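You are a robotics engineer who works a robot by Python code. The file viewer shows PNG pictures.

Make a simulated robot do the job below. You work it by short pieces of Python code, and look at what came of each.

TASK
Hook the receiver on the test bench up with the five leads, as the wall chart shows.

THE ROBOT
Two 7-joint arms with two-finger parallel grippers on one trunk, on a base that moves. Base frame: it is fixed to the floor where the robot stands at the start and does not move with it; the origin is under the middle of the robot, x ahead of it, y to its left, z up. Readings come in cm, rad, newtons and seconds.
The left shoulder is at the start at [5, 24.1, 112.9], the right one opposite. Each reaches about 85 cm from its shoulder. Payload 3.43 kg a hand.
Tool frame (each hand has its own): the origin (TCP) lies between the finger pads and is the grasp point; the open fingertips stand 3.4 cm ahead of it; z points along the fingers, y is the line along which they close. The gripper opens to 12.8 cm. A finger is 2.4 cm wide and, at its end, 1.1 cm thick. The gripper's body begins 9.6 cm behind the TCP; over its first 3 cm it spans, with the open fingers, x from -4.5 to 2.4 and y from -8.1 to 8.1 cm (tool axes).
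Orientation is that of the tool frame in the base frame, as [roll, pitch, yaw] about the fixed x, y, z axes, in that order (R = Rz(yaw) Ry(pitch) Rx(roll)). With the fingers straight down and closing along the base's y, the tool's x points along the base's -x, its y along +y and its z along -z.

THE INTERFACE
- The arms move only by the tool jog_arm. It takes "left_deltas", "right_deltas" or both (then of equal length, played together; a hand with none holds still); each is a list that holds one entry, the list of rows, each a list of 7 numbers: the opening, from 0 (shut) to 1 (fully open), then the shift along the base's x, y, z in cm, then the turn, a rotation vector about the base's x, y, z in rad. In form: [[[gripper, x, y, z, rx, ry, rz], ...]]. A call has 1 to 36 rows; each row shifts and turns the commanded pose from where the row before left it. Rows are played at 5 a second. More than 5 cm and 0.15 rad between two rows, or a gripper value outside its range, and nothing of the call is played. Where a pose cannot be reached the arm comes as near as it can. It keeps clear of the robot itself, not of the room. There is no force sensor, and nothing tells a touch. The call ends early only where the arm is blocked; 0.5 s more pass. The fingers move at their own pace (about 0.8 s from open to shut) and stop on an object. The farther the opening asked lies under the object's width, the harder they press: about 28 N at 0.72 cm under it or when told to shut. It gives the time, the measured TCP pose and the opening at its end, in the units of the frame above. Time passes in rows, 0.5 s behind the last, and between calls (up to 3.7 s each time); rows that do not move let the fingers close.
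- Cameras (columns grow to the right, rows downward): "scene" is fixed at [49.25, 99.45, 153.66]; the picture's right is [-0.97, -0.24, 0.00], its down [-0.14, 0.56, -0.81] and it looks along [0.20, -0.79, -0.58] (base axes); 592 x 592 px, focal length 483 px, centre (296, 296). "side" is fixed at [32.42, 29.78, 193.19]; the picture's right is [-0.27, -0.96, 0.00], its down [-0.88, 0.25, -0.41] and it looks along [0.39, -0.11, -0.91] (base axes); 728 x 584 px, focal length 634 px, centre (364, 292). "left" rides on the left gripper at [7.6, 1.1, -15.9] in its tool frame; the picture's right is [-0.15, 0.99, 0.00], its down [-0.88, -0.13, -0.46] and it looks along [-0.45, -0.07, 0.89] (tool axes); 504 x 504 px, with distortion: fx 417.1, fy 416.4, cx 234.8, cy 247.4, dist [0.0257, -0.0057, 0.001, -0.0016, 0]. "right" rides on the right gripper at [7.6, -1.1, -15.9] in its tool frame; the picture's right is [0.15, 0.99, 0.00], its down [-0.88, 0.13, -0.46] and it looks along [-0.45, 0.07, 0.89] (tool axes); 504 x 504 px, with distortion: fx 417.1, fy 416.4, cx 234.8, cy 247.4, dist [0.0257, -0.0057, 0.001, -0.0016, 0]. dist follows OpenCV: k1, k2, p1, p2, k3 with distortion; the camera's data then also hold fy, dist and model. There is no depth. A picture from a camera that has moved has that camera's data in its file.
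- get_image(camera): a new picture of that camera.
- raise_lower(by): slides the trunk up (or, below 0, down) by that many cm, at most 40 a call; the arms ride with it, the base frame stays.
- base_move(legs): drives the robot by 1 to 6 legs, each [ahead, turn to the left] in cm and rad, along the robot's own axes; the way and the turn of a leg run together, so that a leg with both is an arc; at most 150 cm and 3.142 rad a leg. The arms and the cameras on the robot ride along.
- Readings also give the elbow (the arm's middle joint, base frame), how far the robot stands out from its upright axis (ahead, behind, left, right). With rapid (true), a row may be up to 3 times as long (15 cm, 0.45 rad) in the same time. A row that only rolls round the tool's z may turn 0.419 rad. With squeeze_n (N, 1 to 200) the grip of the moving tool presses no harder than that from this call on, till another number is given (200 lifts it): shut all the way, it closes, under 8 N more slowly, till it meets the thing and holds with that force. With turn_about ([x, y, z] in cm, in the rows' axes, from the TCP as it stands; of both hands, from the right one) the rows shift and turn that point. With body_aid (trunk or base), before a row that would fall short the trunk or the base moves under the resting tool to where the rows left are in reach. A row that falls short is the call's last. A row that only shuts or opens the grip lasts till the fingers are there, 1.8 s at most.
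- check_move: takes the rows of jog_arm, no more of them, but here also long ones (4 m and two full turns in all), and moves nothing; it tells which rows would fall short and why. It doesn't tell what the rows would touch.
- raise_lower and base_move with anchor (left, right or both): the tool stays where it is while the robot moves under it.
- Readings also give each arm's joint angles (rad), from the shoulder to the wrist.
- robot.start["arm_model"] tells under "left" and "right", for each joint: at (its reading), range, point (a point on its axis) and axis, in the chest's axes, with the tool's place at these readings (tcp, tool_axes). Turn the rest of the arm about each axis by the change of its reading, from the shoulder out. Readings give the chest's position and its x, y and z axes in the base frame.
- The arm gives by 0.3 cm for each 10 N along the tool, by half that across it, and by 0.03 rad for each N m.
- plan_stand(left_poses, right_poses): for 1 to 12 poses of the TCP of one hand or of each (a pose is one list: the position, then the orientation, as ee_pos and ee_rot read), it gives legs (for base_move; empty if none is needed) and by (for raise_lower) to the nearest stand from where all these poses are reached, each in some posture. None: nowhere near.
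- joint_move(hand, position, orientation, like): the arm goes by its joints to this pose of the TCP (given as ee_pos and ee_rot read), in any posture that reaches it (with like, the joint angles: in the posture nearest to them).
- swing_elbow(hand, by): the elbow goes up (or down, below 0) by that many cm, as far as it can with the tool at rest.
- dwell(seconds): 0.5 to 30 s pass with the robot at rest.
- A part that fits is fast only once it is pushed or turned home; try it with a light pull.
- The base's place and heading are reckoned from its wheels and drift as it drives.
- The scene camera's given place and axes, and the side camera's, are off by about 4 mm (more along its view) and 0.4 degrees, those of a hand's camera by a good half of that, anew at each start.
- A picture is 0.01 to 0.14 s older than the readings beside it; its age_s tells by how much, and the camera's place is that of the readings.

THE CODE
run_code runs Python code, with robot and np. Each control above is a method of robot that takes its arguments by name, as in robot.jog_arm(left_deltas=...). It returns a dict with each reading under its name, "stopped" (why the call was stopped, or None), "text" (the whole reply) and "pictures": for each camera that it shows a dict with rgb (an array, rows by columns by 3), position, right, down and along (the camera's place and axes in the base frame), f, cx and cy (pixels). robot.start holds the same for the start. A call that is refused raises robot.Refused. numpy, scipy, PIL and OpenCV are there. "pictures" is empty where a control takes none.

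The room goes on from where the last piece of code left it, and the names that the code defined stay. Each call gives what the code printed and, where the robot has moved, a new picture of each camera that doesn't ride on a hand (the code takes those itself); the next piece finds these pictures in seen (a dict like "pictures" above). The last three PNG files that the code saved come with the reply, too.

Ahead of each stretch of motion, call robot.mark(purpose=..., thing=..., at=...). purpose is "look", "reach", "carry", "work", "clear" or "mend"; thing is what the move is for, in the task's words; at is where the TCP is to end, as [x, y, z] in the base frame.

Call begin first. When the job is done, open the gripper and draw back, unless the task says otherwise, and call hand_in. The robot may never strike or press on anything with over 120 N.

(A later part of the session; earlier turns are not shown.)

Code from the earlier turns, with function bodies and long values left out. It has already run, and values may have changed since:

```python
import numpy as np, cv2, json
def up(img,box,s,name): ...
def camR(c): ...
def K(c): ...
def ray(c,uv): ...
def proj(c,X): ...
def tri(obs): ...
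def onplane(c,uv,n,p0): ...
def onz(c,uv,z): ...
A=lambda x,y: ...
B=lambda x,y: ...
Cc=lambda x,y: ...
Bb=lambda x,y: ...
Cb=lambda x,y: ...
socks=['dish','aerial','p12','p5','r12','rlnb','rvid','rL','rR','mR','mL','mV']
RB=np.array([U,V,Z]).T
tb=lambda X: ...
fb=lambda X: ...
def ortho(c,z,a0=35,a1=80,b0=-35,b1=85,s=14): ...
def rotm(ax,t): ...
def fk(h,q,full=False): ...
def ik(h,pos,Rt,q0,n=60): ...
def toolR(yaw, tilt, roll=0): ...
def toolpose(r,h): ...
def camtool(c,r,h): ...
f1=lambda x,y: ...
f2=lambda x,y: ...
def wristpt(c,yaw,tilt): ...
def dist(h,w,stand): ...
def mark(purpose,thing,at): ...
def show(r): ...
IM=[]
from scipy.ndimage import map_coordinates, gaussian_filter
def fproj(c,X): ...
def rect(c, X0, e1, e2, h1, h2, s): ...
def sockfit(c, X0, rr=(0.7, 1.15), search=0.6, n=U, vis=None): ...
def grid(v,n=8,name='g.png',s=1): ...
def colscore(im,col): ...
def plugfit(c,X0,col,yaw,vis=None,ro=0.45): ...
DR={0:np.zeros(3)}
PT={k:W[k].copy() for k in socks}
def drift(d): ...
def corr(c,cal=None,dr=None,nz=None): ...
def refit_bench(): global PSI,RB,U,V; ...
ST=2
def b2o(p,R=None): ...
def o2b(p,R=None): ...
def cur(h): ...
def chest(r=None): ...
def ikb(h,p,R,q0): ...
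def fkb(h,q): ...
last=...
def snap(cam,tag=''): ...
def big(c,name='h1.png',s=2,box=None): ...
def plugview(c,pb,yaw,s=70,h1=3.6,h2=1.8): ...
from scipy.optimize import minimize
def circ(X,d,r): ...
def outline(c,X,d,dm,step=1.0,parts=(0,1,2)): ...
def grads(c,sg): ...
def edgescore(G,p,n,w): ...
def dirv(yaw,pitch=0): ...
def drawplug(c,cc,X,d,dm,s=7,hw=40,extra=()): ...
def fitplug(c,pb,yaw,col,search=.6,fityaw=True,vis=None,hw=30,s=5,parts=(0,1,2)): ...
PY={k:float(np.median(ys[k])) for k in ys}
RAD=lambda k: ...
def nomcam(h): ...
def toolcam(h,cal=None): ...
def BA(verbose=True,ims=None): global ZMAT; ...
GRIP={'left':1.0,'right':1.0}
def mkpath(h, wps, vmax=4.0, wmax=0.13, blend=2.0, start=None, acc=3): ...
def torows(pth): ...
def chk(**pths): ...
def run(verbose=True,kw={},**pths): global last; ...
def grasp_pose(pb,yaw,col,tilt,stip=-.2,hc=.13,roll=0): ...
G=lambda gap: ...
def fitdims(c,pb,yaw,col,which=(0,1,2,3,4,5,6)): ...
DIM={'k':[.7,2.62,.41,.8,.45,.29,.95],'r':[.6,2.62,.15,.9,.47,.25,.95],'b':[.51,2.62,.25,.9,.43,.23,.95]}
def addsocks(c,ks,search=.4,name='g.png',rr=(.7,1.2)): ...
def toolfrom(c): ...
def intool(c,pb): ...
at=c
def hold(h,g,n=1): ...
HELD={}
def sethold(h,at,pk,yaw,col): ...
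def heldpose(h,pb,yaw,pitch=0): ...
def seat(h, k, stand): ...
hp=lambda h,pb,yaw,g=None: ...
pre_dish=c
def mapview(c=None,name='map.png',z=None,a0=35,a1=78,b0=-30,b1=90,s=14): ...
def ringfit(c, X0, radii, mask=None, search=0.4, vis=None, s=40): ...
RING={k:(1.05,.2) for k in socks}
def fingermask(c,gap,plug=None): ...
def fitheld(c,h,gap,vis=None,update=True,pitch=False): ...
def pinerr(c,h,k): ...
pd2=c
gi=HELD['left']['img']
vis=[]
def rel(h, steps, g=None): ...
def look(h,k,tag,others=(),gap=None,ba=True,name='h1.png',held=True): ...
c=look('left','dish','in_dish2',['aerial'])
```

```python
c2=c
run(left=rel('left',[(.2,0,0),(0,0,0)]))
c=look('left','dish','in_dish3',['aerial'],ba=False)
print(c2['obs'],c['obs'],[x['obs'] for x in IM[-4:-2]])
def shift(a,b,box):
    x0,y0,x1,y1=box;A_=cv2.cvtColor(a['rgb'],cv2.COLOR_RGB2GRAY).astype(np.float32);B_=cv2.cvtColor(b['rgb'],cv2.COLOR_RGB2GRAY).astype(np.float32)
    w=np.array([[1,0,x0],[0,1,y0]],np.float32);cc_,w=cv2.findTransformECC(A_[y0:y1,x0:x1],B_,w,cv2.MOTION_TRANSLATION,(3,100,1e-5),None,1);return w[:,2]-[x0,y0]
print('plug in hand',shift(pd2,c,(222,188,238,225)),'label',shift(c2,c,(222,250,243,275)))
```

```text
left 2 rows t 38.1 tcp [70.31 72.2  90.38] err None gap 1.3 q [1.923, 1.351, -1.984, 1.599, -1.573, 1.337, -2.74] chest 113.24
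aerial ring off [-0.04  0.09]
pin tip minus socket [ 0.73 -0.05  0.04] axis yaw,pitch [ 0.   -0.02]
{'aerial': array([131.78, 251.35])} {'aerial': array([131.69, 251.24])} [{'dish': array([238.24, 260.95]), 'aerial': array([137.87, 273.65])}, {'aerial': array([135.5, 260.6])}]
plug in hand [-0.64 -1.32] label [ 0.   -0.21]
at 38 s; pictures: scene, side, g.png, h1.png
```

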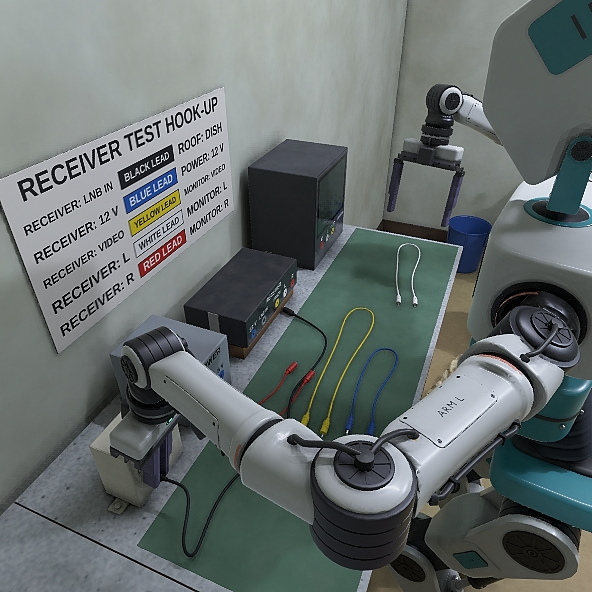

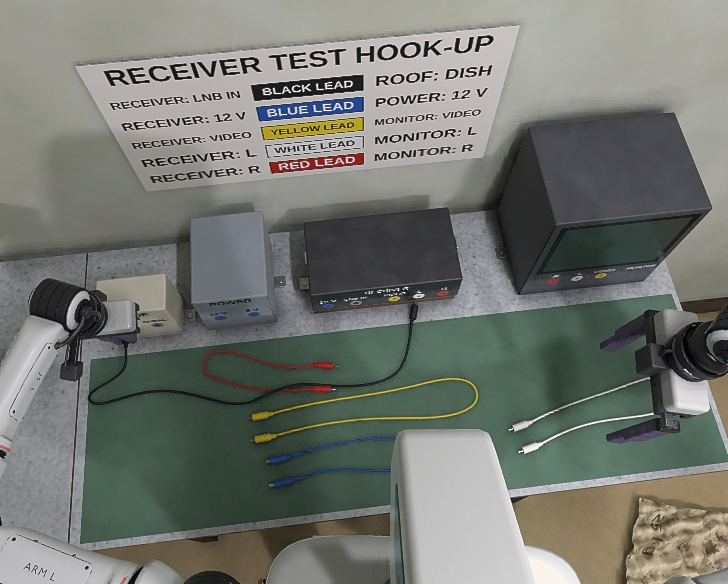

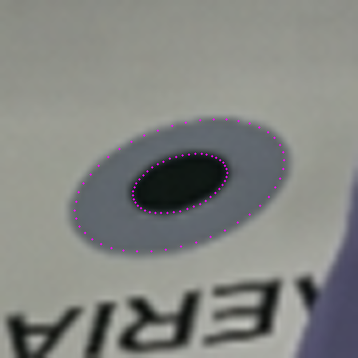

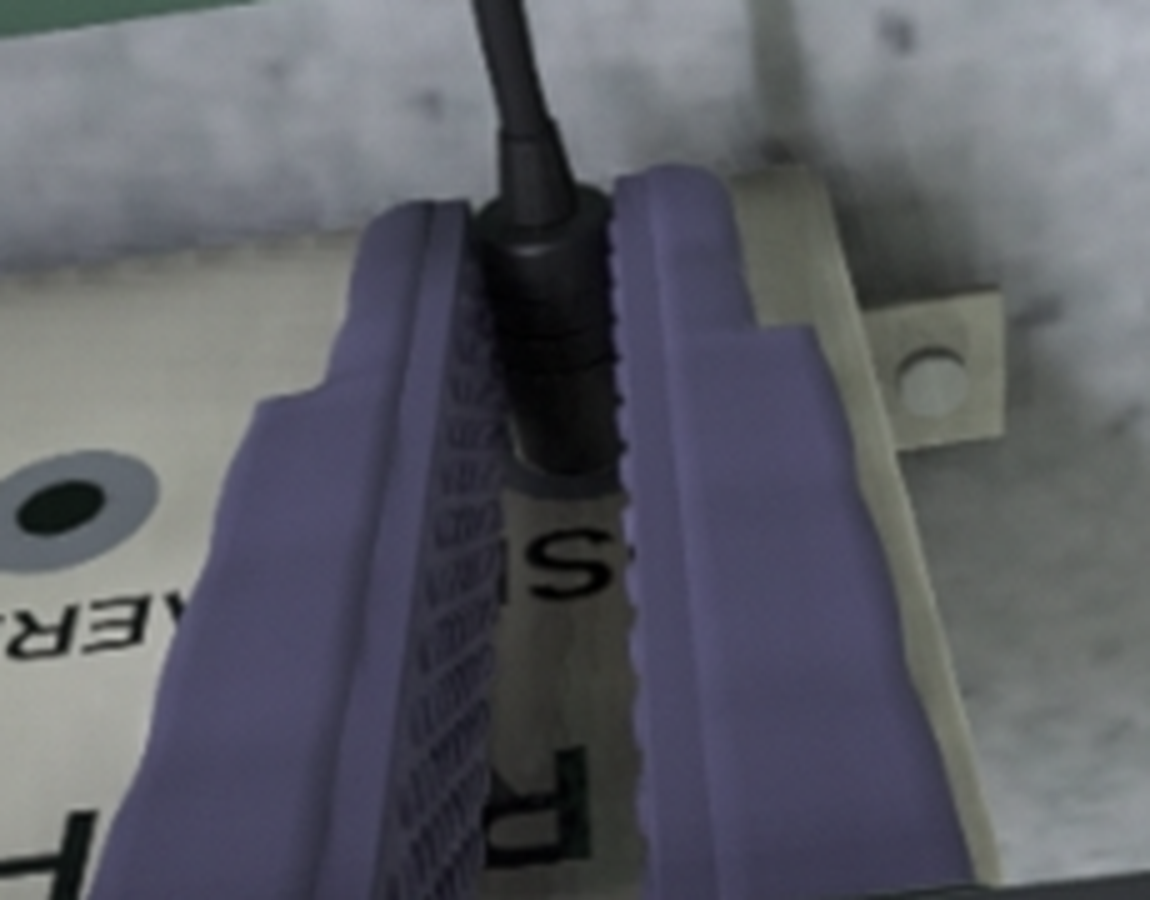

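```python
c3=c
run(left=rel('left',[(-.45,0,0),(-.42,0,0),(0,0,0)]))
c=look('left','dish','pull_dish',['aerial'],ba=False)
print(c['obs'],'label',shift(c3,c,(222,250,243,275)))
```

```text
left 3 rows t 38.9 tcp [70.25 72.2  90.34] err None gap 1.3 q [1.927, 1.375, -1.981, 1.63, -1.593, 1.326, -2.728] chest 113.24
aerial ring off [-0.01  0.06]
pin tip minus socket [ 0.68 -0.    0.07] axis yaw,pitch [0. 0.]
{'aerial': array([131.72, 251.56])} label [0.16 0.75]
at 39 s; pictures: scene, side, g.png, h1.png
```

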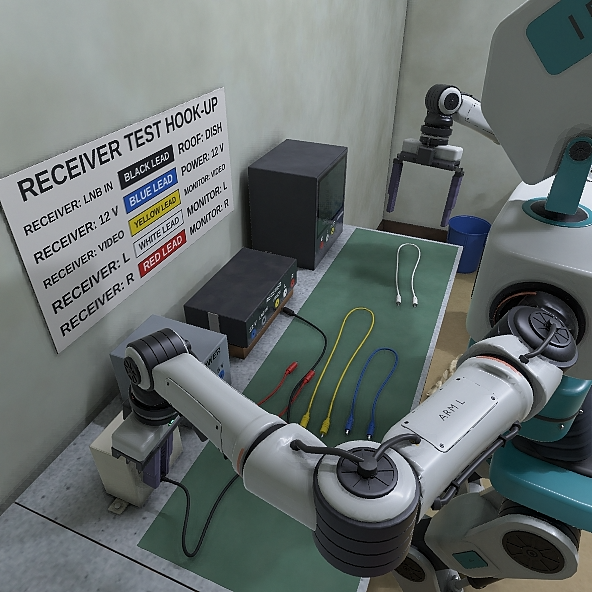

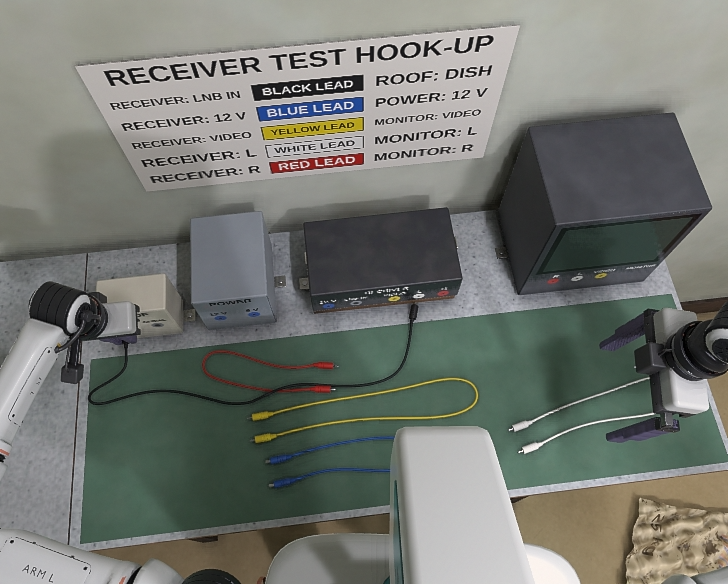

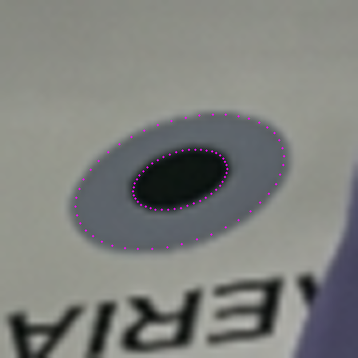

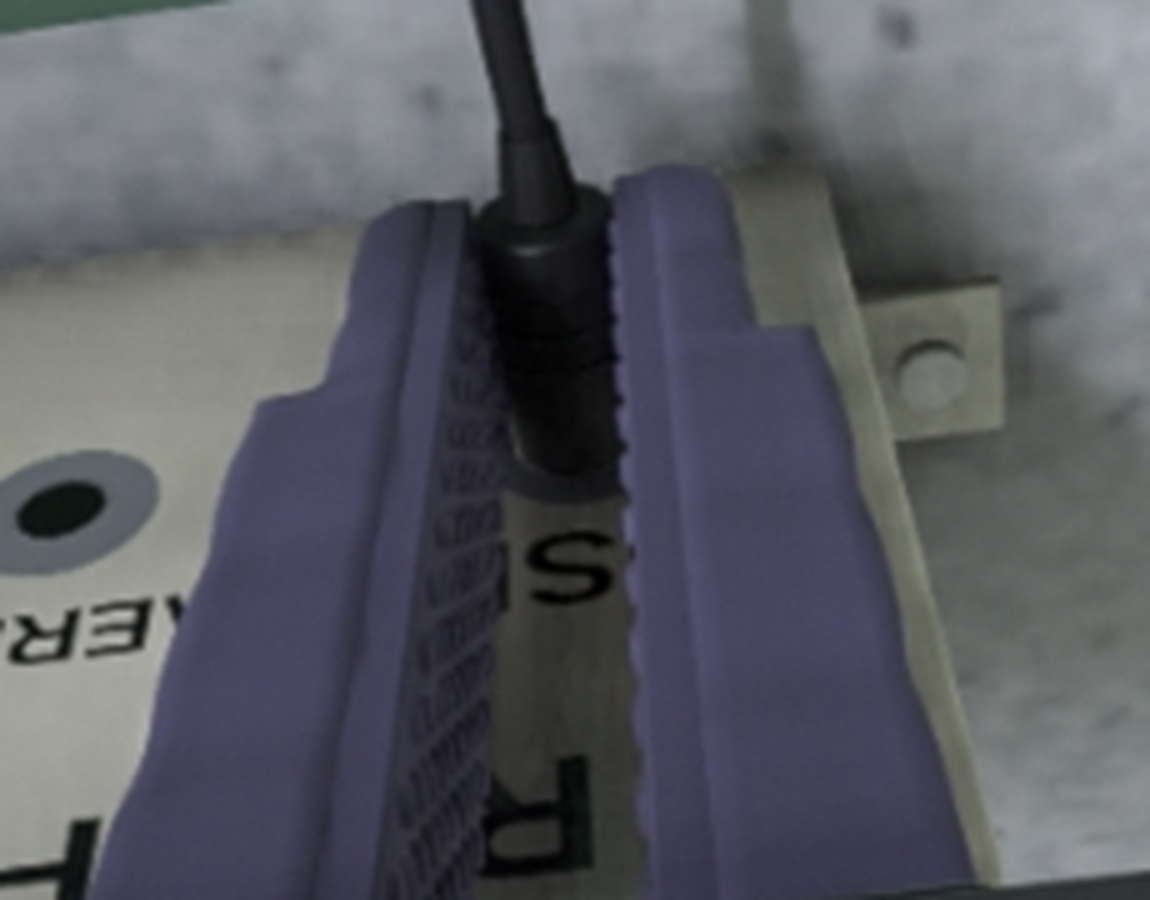

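```python
c4=c
run(left=rel('left',[(-.15,0,0),(0,0,0)]))
c=look('left','dish','pull_dish2',['aerial'],ba=False)
print(c['obs'],'label',shift(c3,c,(222,250,243,275)))
for x in (pd2,IM[-5],c2,c3,c4,c):
    p,R=o2b(*toolpose(x['r'],'left'));p2,R2=toolfrom(x);print(x['tag'],p,np.round(np.arcsin(R[0,2]),4),np.round(np.arcsin(R2[0,2]),4), fkb('left',x['r']['left_joint angles'])[0])
```

```text
left 2 rows t 39.3 tcp [70.2  72.25 90.26] err None gap 1.3 q [1.927, 1.381, -1.979, 1.635, -1.595, 1.323, -2.728] chest 113.24
aerial ring off [ 0.03 -0.22]
pin tip minus socket [ 0.63  0.07 -0.15] axis yaw,pitch [0.   0.01]
{'aerial': array([131.74, 251.63])} label [0.18 0.96]
pre_dish2 [68.6  72.31 90.1 ] 0.201 0.2008 [68.8  72.3  90.11]
in_dish1 [69.55 72.32 90.32] 0.195 0.1958 [69.71 72.12 90.2 ]
in_dish2 [70.3  72.22 90.38] 0.185 0.1856 [70.43 72.15 90.24]
in_dish3 [70.31 72.2  90.38] 0.181 0.1818 [70.51 72.15 90.21]
pull_dish [70.25 72.2  90.34] 0.198 0.2005 [70.26 72.21 90.27]
pull_dish2 [70.2  72.25 90.26] 0.205 0.2041 [70.22 72.24 90.29]
at 39 s; pictures: scene, side, g.png, h1.png
```

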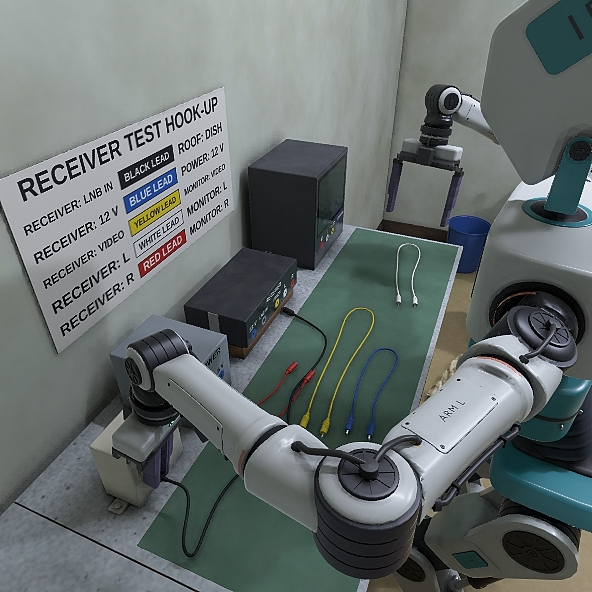

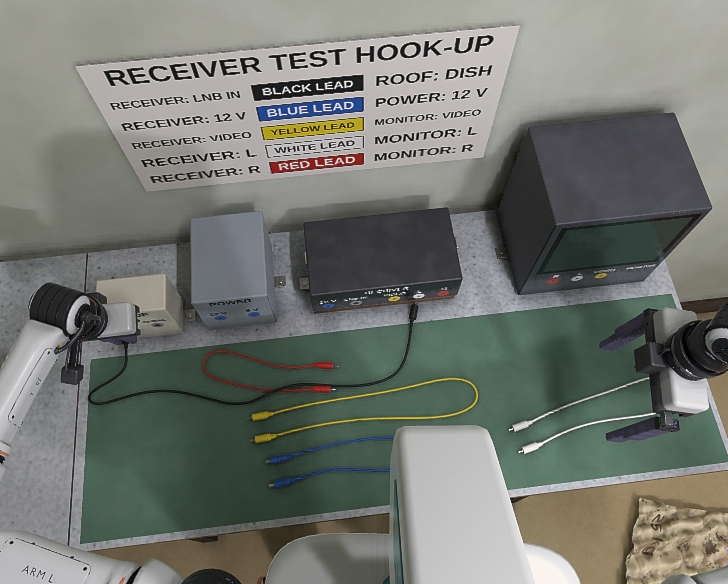

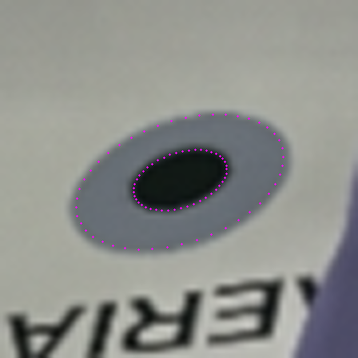

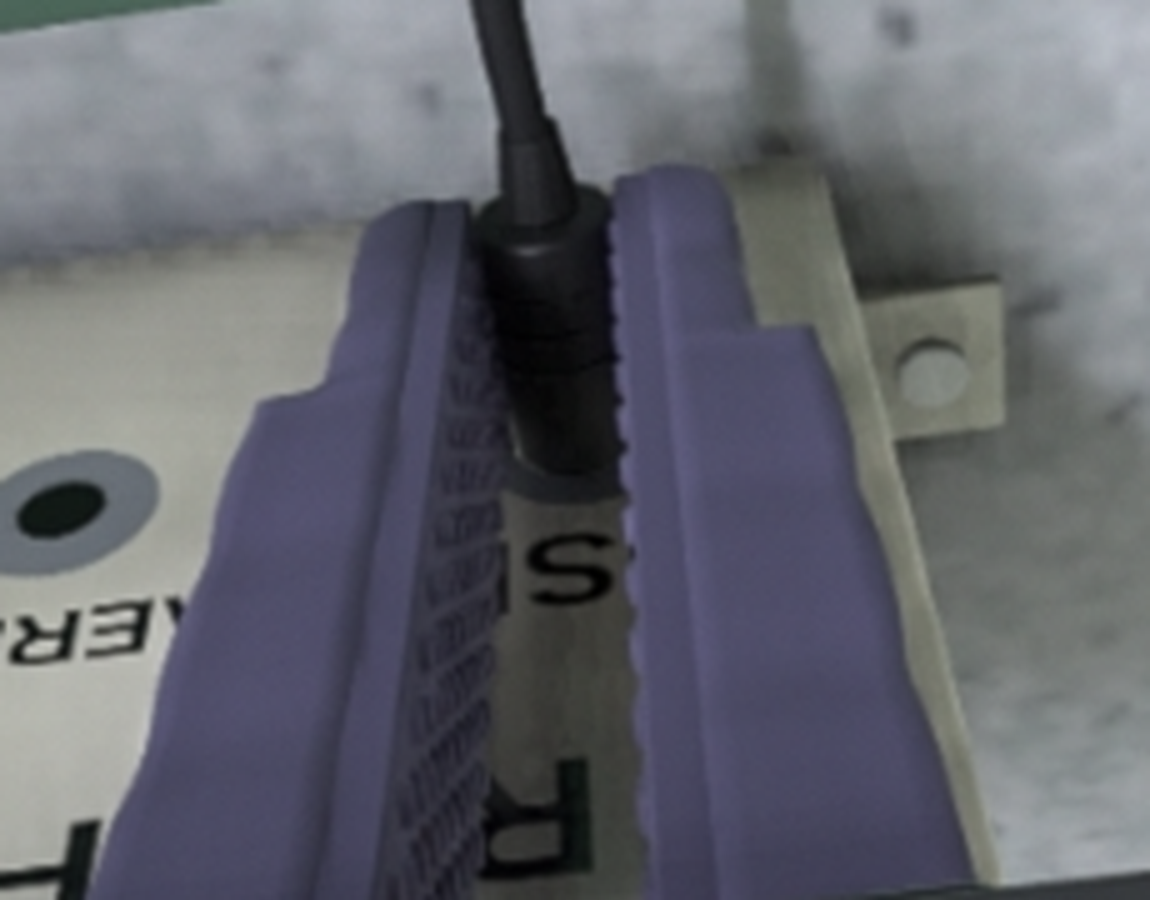

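```python
sd=snap('side');sc_=snap('scene');rc=snap('right','look_k1b');vis=[]
ob=[]
for x in(sd,rc):
    p,y,uv=fitplug(x,[71.2,20.3,82.5],-.2,'k',search=.6,vis=vis,hw=25,s=7);ob.append((corr(x),uv));print(p,y)
X,e=tri(ob);print(tb(X),e);grid(vis,2,'g0.png')
pk=tb(X);pk[2]=82.55;yk=-.2
pg,Rg=grasp_pose(pk,yk,'k',.33,stip=-.35)
def release(h,gap=2.8,back=.2):
    return rel(h,[(back,0,0),(0,0,0),(0,0,0)],g=[GRIP[h],G(gap),G(gap)])
def relpath(h,wps,gap=2.8,back=.2,**kw):
    # ease the pull off, open, then follow the waypoints
    r0=release(h,gap,back);g0=GRIP[h];GRIP[h]=G(gap);pth=mkpath(h,wps,**kw);GRIP[h]=g0
    return r0,pth
p0,R0=cur('left');pre=pg-Rg[:,2]*6
r0,pth=relpath('left',[(p0-R0[:,2]*5,None,None),(np.array([65,58,97.]),toolR(-.05,.25),None),(pre+[-2,5,4],Rg,None),(pre,Rg,None)],blend=3)
chk(left=pth)
mark('clear','black lead',b2o(p0-R0[:,2]*5))
run(left=r0)
c=snap('left','rel_dish');big(c,'g.png',5,(120,150,350,330))
mark('reach','black lead',b2o(pg))
run(left=pth)
c=snap('left','pre_k1');big(c)
```

```text
[71.36 20.31 82.5 ] -0.331943883197369
[71.31 20.43 82.5 ] -0.3372420737526345
[71.28 20.33 82.6 ] [array([-0. ,  0.2]), array([-0.3,  0. ])]
every row is in reach
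left 3 rows t 40.4 tcp [70.09 72.18 90.17] err None gap 2.76 q [1.927, 1.382, -1.979, 1.639, -1.597, 1.323, -2.726] chest 113.25
left 17 rows t 44.3 tcp [67.95 20.95 91.46] err [ 0.   -0.06  0.21  1.54  4.79  3.53] gap 2.76 q [1.791, 0.152, -1.831, 1.504, -1.658, 1.279, -1.801] chest 113.2
at 44 s; pictures: scene, side, g0.png, g.png, h1.png
```

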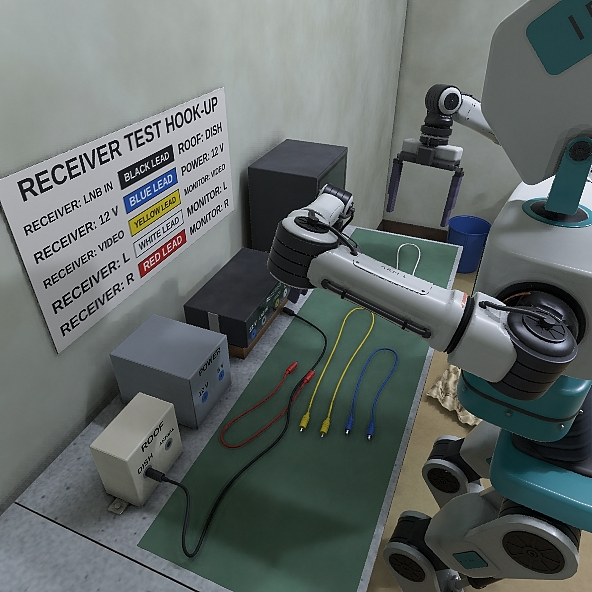

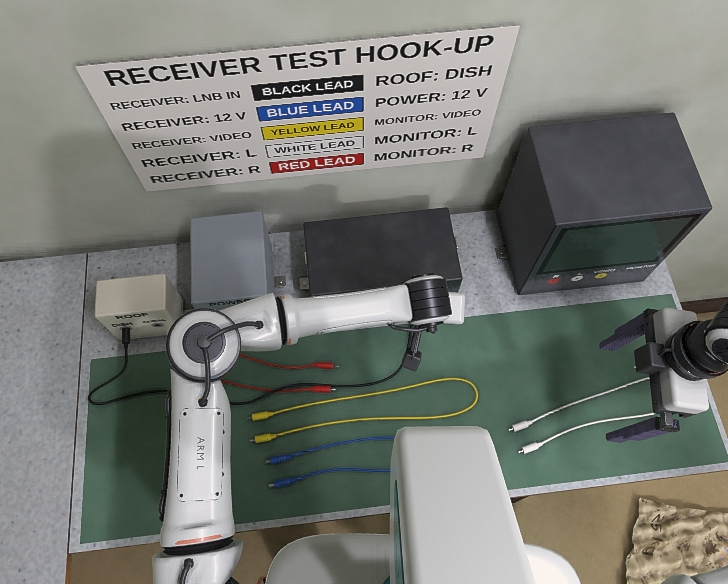

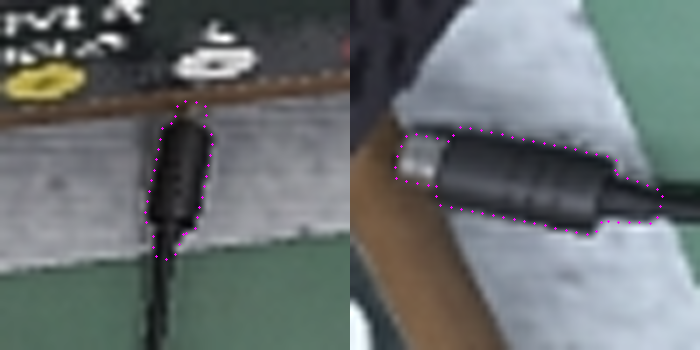

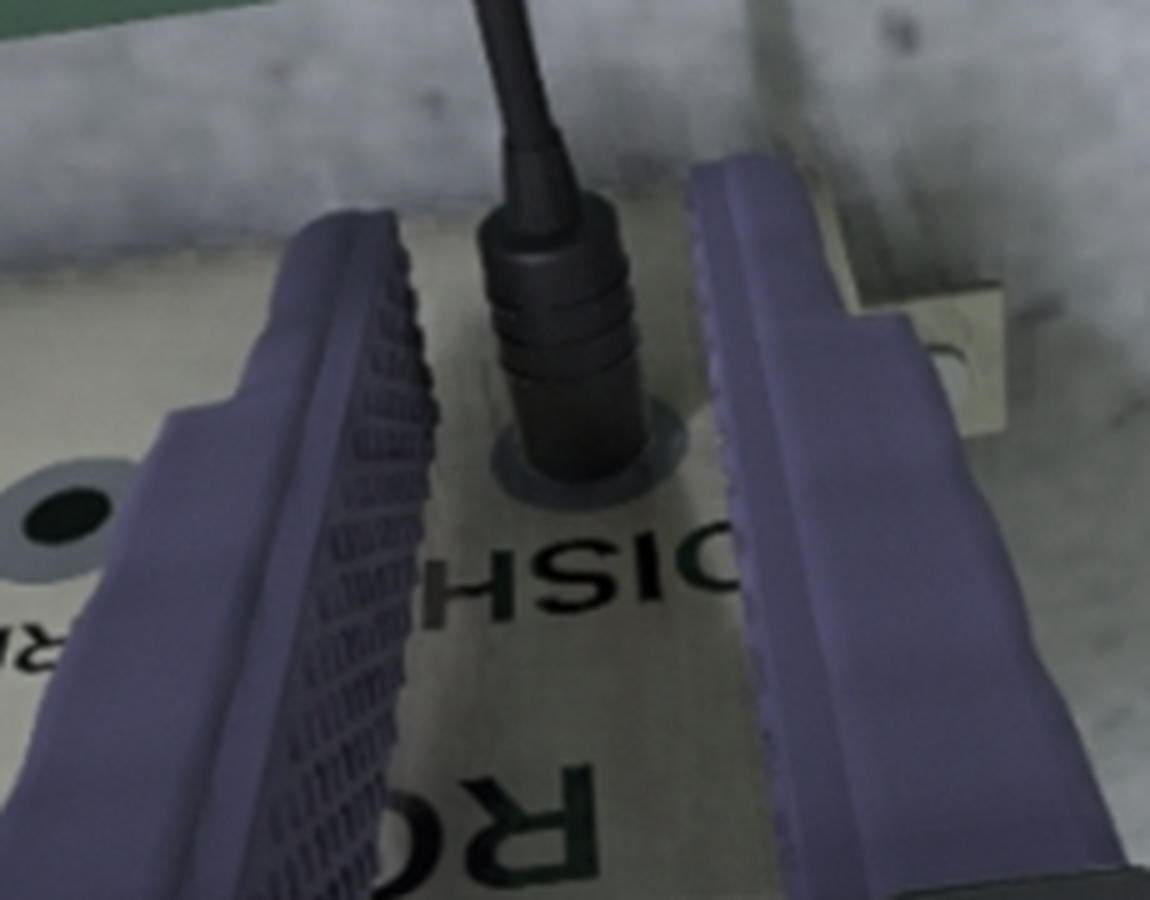

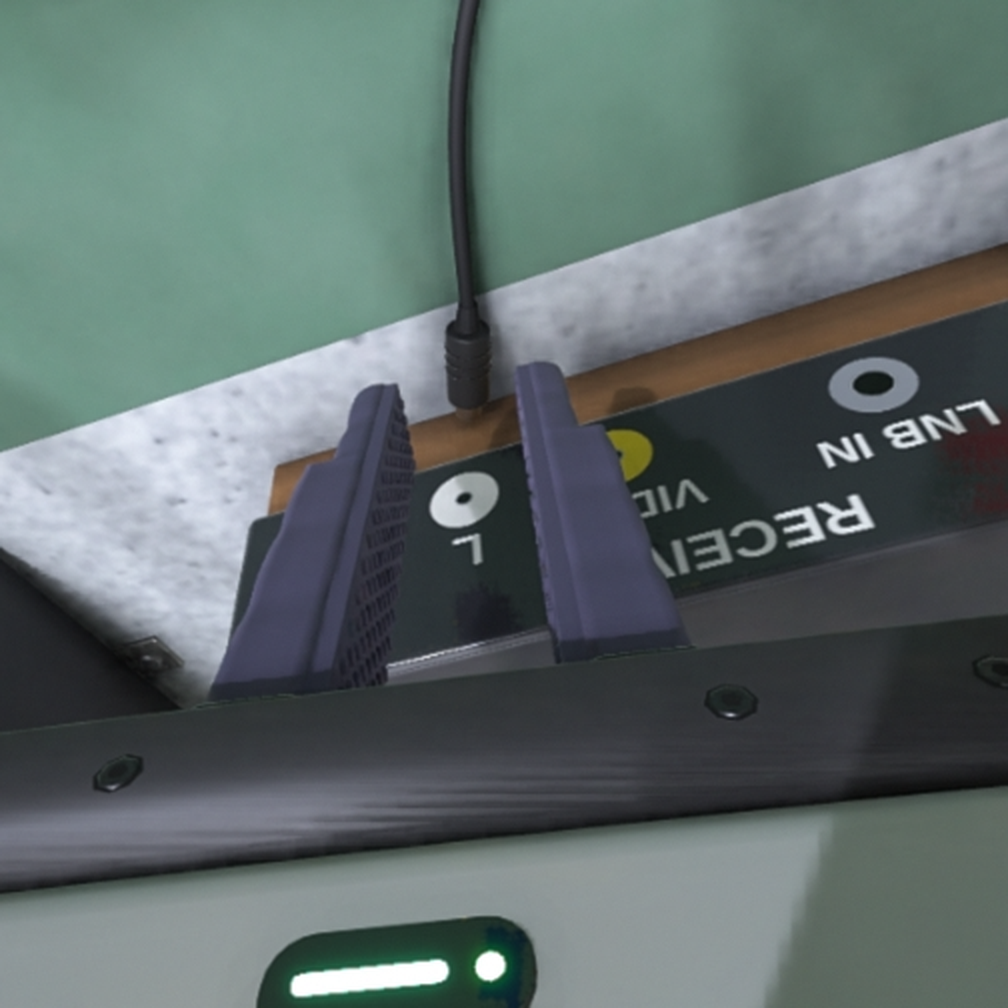

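```python
rd=IM[-2];pk1=c;vis=[]
m=fingermask(rd,2.76);uv,x=ringfit(rd,PT['aerial'],RING['aerial'],m,vis=vis);rd['obs']['aerial']=uv
m=fingermask(c,2.76)
for j in('rL','rlnb'):
    uv,x=ringfit(c,PT[j],RING[j],m,vis=vis);c['obs'][j]=uv;print(j,x)
grid(vis,3,'g.png');vis=[]
PT['k1b']=fb([71.28,20.33,82.6])
for x in(rc,c):
    p,y,uv=fitplug(x,tb(PT['k1b']),-.335,'k',search=.3,vis=vis,hw=40,s=7);x['obs']['k1b']=uv;print(p,y)
for k in('w1','w2'): rc['obs'][k]=fitplug(rc,tb(PT[k]),PY[k],'w',search=.3)[2]
BA(3);print(tb(PT['k1b']))
p,y,uv=fitplug(rd,tb(PT['dish'])-[1.31,0,0],0,'k',search=.3,vis=vis,hw=40,s=7,parts=(0,2));print('seated plug centre - socket',p-tb(PT['dish']),y)
grid(vis,3,'g0.png')
```

```text
rL [-0.12  0.05]
rlnb [-0.05  0.02]
[71.24 20.33 82.6 ] -0.3367313258773493
[71.36 20.14 82.6 ] -0.335631365151869
right look_k1b 3 rms 0.16 worst w2 0.3 nz [ 0.02 -0.04 -0.01 -0.52 -0.35 -0.27]
left rel_dish 1 rms 0.1 worst aerial 0.1 nz [ 0.03 -0.    0.02 -0.07 -0.07  0.09]
left pre_k1 3 rms 0.35 worst rL 0.5 nz [ 0.04  0.06 -0.05  0.42  0.01 -0.25]
left [ 0.18  0.1  -0.68] [0.2  0.78 1.81] sd [0.03 0.04 0.09] [1.32 1.23 1.05]
right [ 0.24 -0.11 -0.38] [ 3.62 -4.55  0.65] sd [0.04 0.05 0.09] [1.43 1.34 1.14]
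{0: array([0., 0., 0.]), 1: array([-0.38,  0.49,  7.59]), 2: array([-0.39,  0.27,  4.92])} -0.1528 FP [1.17 0.08 3.41] ZMAT 81.94 zsock 87.4 zsd 0.07
[71.32 20.21 82.65]
seated plug centre - socket [-1.43  0.03  0.  ] 0.008293107707999814
at 44 s; pictures: g.png, g0.png
```

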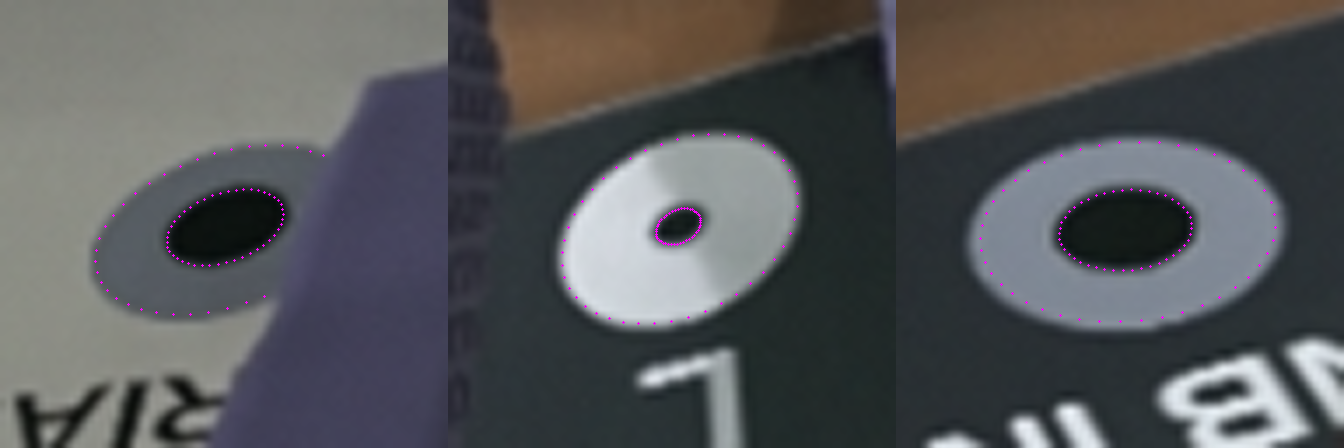

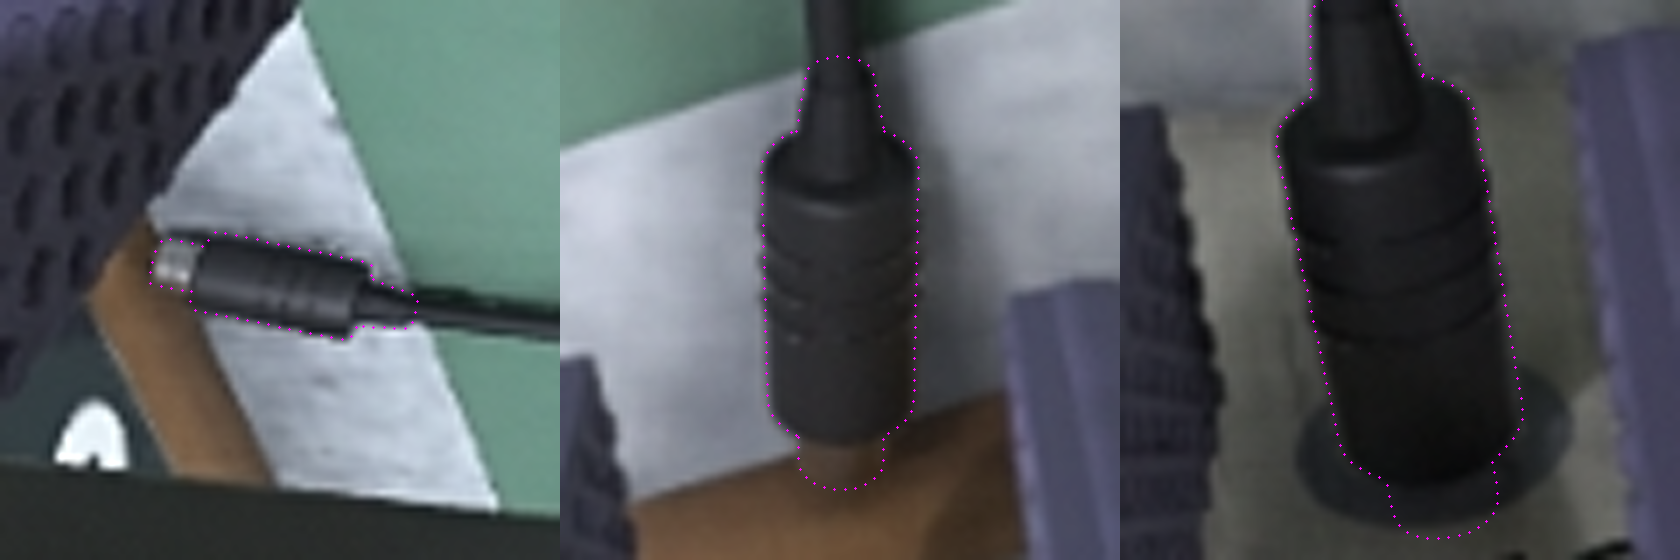

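```python
RING={k:(1.07,RING[k][1]) for k in RING}
pk=tb(PT['k1b']);yk=-.336
pg,Rg=grasp_pose(pk,yk,'k',.3,stip=-.4,hc=.15)
s0=toolfrom(pk1)
run(left=mkpath('left',[(pg-Rg[:,2]*3,Rg,G(2.3)),(pg,Rg,G(2.3))],vmax=1.6,start=s0,blend=1))
c=snap('left','at_k1');vis=[]
p,y,uv=fitplug(c,pk,yk,'k',search=.3,vis=vis,hw=70,s=6);print(p,y,pk,'in tool',intool(c,p),'wanted',Rg.T@(pk-pg));grid(vis,1,'g.png');big(c)
```

```text
left 6 rows t 46.0 tcp [70.04 20.77 85.52] err [ 0.04  0.1  -0.17 -2.34  0.82 -0.67] gap 2.32 q [1.67, 0.15, -1.871, 1.4, -1.702, 1.164, -2.012] chest 113.2
[71.49 20.15 82.65] -0.3185570296447561 [71.32 20.21 82.65] in tool [-0.54  0.01  3.36] wanted [-0.44  0.    3.32]
at 46 s; pictures: scene, side, g.png, h1.png
```

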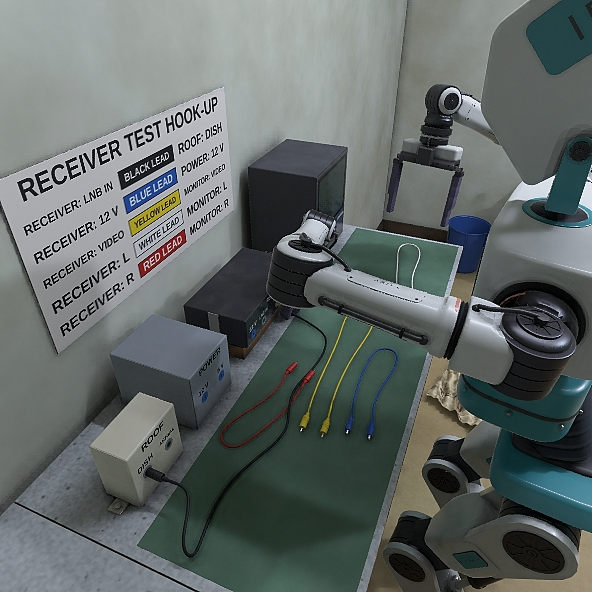

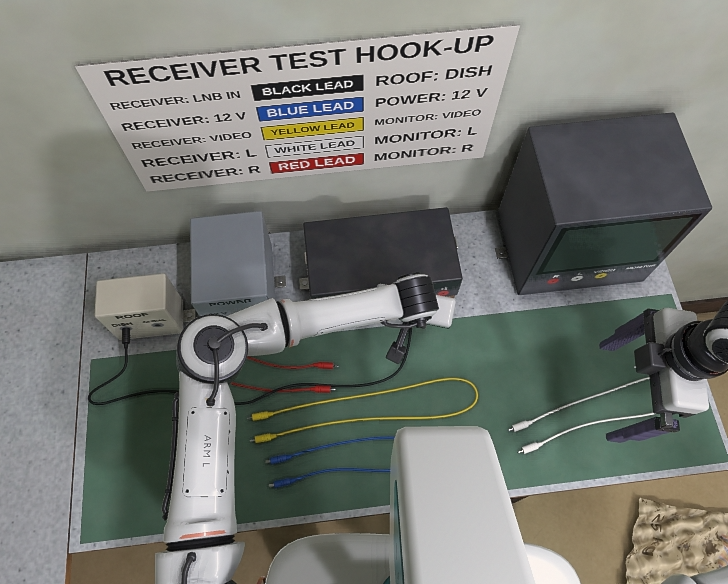

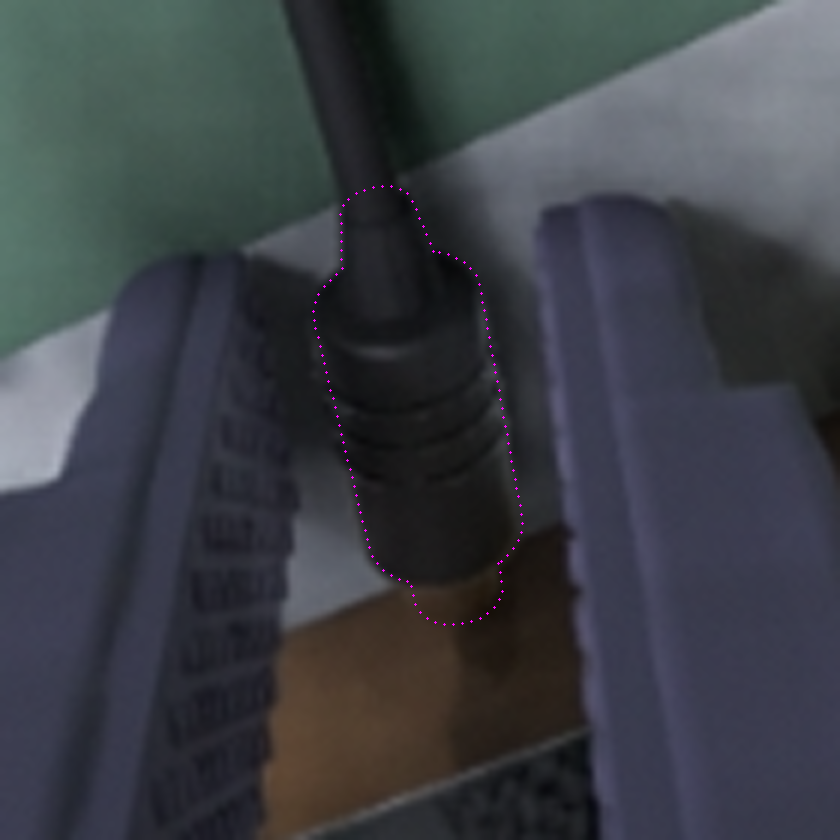

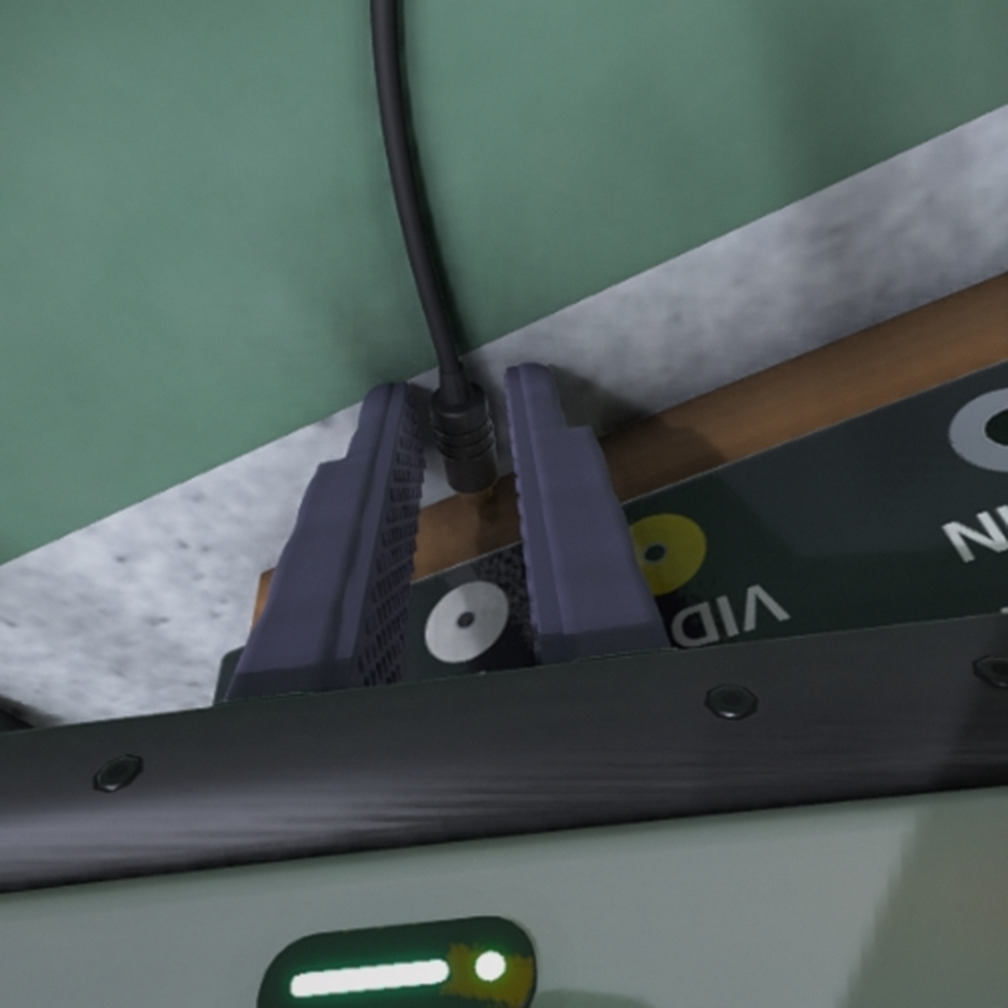

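```python
at=c;at['obs']['k1b']=uv;m=fingermask(at,2.32);vis=[]
for j in('rL','rvid'):
    at['obs'][j],x=ringfit(at,PT[j],RING[j],m,vis=vis)
BA(1)
run(left=hold('left',0.0))
gi=snap('left','grip_k1');sethold('left',at,tb(PT['k1b']),-.336,'k');HELD['left'].update(at=at,key='k1b',yaw=-.336,img=gi)
vis=[];fitheld(gi,'left',last['left_finger_gap'],vis);grid(vis,1,'g.png')
pth=mkpath('left',[hp('left',[68.3,21.3,84.5],-.33),hp('left',[63,30,96],-.2),hp('left',[59,52,106],.1),hp('left',[56,79,112],.45)],vmax=3.2,blend=2.5)
chk(left=pth)
```

```text
left at_k1 3 rms 0.44 worst k1b 0.8 nz [-0.04  0.04 -0.07 -0.07  0.24 -0.04]
left [ 0.18  0.09 -0.74] [-0.24  0.58  1.3 ] sd [0.03 0.04 0.08] [1.31 1.21 1.02]
right [ 0.24 -0.12 -0.44] [ 3.22 -4.7   0.31] sd [0.04 0.05 0.08] [1.41 1.32 1.14]
{0: array([0., 0., 0.]), 1: array([-0.38,  0.51,  7.45]), 2: array([-0.38,  0.29,  4.52])} -0.1524 FP [1.17 0.09 3.4 ] ZMAT 81.98 zsock 87.45 zsd 0.07
left 1 rows t 46.7 tcp [70.05 20.75 85.51] err None gap 1.3 q [1.67, 0.15, -1.871, 1.4, -1.702, 1.164, -2.012] chest 113.2
held [-0.48  0.    3.22] [-0.96  0.    0.3 ] tilt 0.3
held shift [0.03 0.04 0.03] pc [-0.51  0.04  3.23] d [-0.95  0.01  0.29]
left hand would fall short: row 21, 22, 23, 24, 25 (row 21: joint 1, 6 at its end (1 is at the shoulder); short by 1.6 cm and 0.017 rad; another posture of the arm reaches the last pose; with body_aid the robot looks for a place from which the rows are in reach)
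at 47 s; pictures: scene, side, g.png
```

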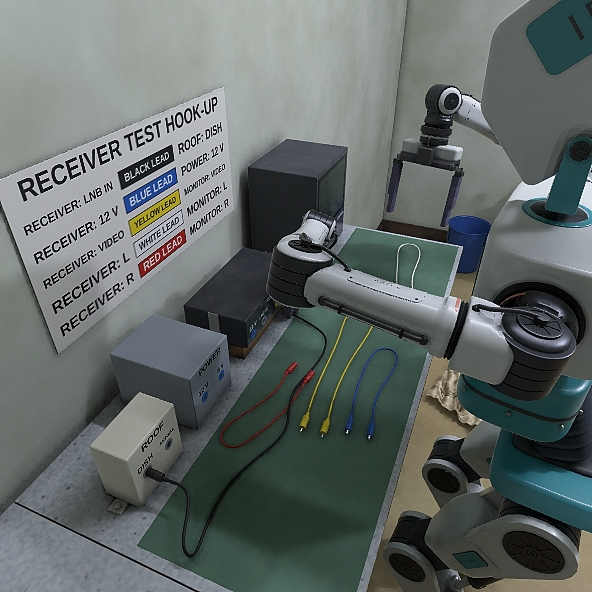

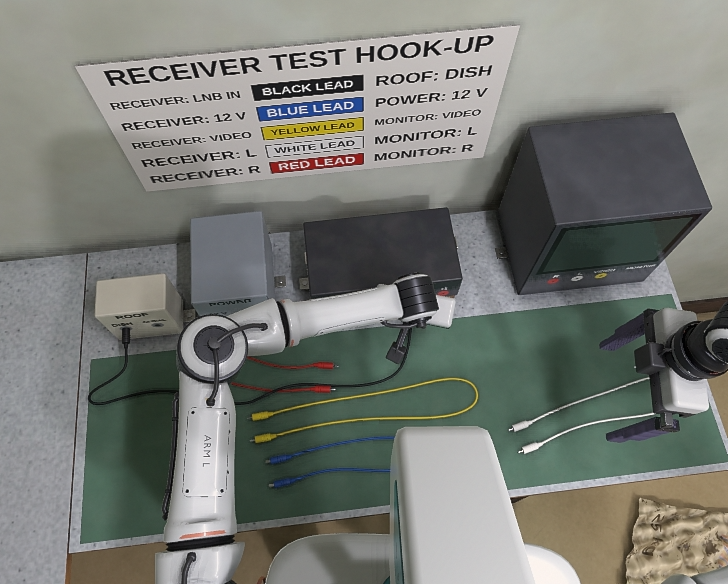

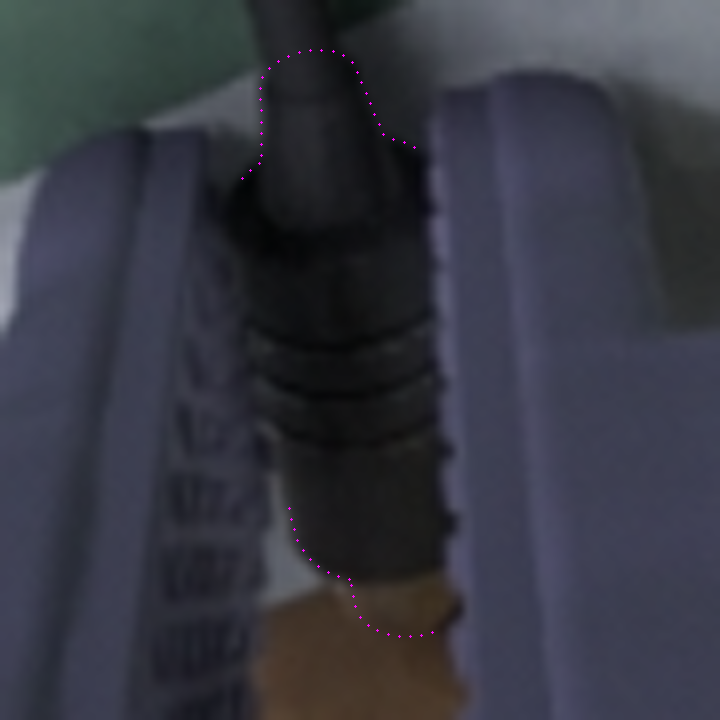

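```python
pth=mkpath('left',[hp('left',[68.3,21.3,84.5],-.33),hp('left',[63.5,30,95],-.2),hp('left',[61,52,102],.15),hp('left',[61,87,103],.65)],vmax=3.4,blend=2.5)
pgy,Rgy=grasp_pose(tb(PT['y1']),PY['y1'],'y',.3,stip=-.1)
prey=pgy-Rgy[:,2]*6
pr=mkpath('right',[(prey+[-2,-10,5],Rgy,G(3.2)),(prey,Rgy,G(2.6))],blend=4)
def delay(p,n,h): return (p[0],[(p[0][0],p[0][1],GRIP[h])]*n+p[1])
def padto(p,n): return (p[0],p[1]+[p[1][-1]]*(n-len(p[1])))
pr=delay(pr,14,'right');n=max(len(pth[1]),len(pr[1]));print(len(pth[1]),len(pr[1]))
for i in range(0,n,3): print(i,padto(pth,n)[1][i][0],padto(pr,n)[1][i][0])
chk(left=padto(pth,n),right=padto(pr,n))
print(ikb('right',pgy,Rgy,last['right_joint angles'])[:2])
```

```text
25 30
0 [69.23 21.09 86.1 ] [ 47.89  -5.22 104.05]
3 [64.9  25.32 91.84] [ 47.89  -5.22 104.05]
6 [62.01 31.81 98.21] [ 47.89  -5.22 104.05]
9 [ 60.84  40.93 101.41] [ 47.89  -5.22 104.05]
12 [ 59.8   50.23 104.32] [ 47.89  -5.22 104.05]
15 [ 59.64  59.94 105.17] [ 48.38  -1.41 103.36]
18 [ 59.73  69.75 105.46] [ 49.85  10.05 101.3 ]
21 [ 59.81  79.56 105.75] [51.31 21.5  99.24]
24 [ 59.86  86.11 105.94] [52.79 32.92 97.1 ]
27 [ 59.86  86.11 105.94] [54.63 43.68 93.13]
every row is in reach
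(array([ 1.33, -0.34, -1.47,  1.18,  1.38, -1.36, -0.31]), np.float64(3.891802844472395e-14))
at 47 s; pictures: scene, side
```

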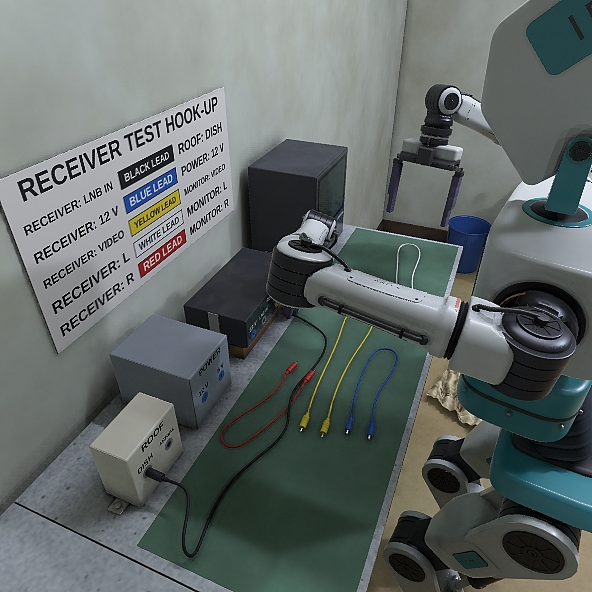

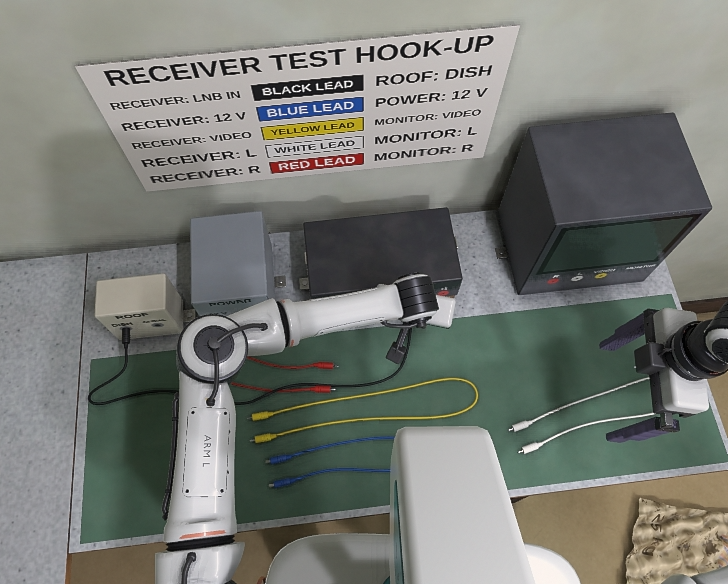

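```python
mark('carry','black lead',b2o(pth[1][-1][0]))
run(left=pth)
mapview(snap('side'),b0=-30,b1=95,a0=35,s=13)
```

```text
left 25 rows t 52.2 tcp [ 60.02  86.26 106.06] err [ 0.15  0.15  0.12 -1.97 -1.51 -5.1 ] gap 1.31 q [2.142, 1.662, -1.571, 1.662, -1.796, 1.92, -2.447] chest 112.81
at 52 s; pictures: scene, side, map.png
```

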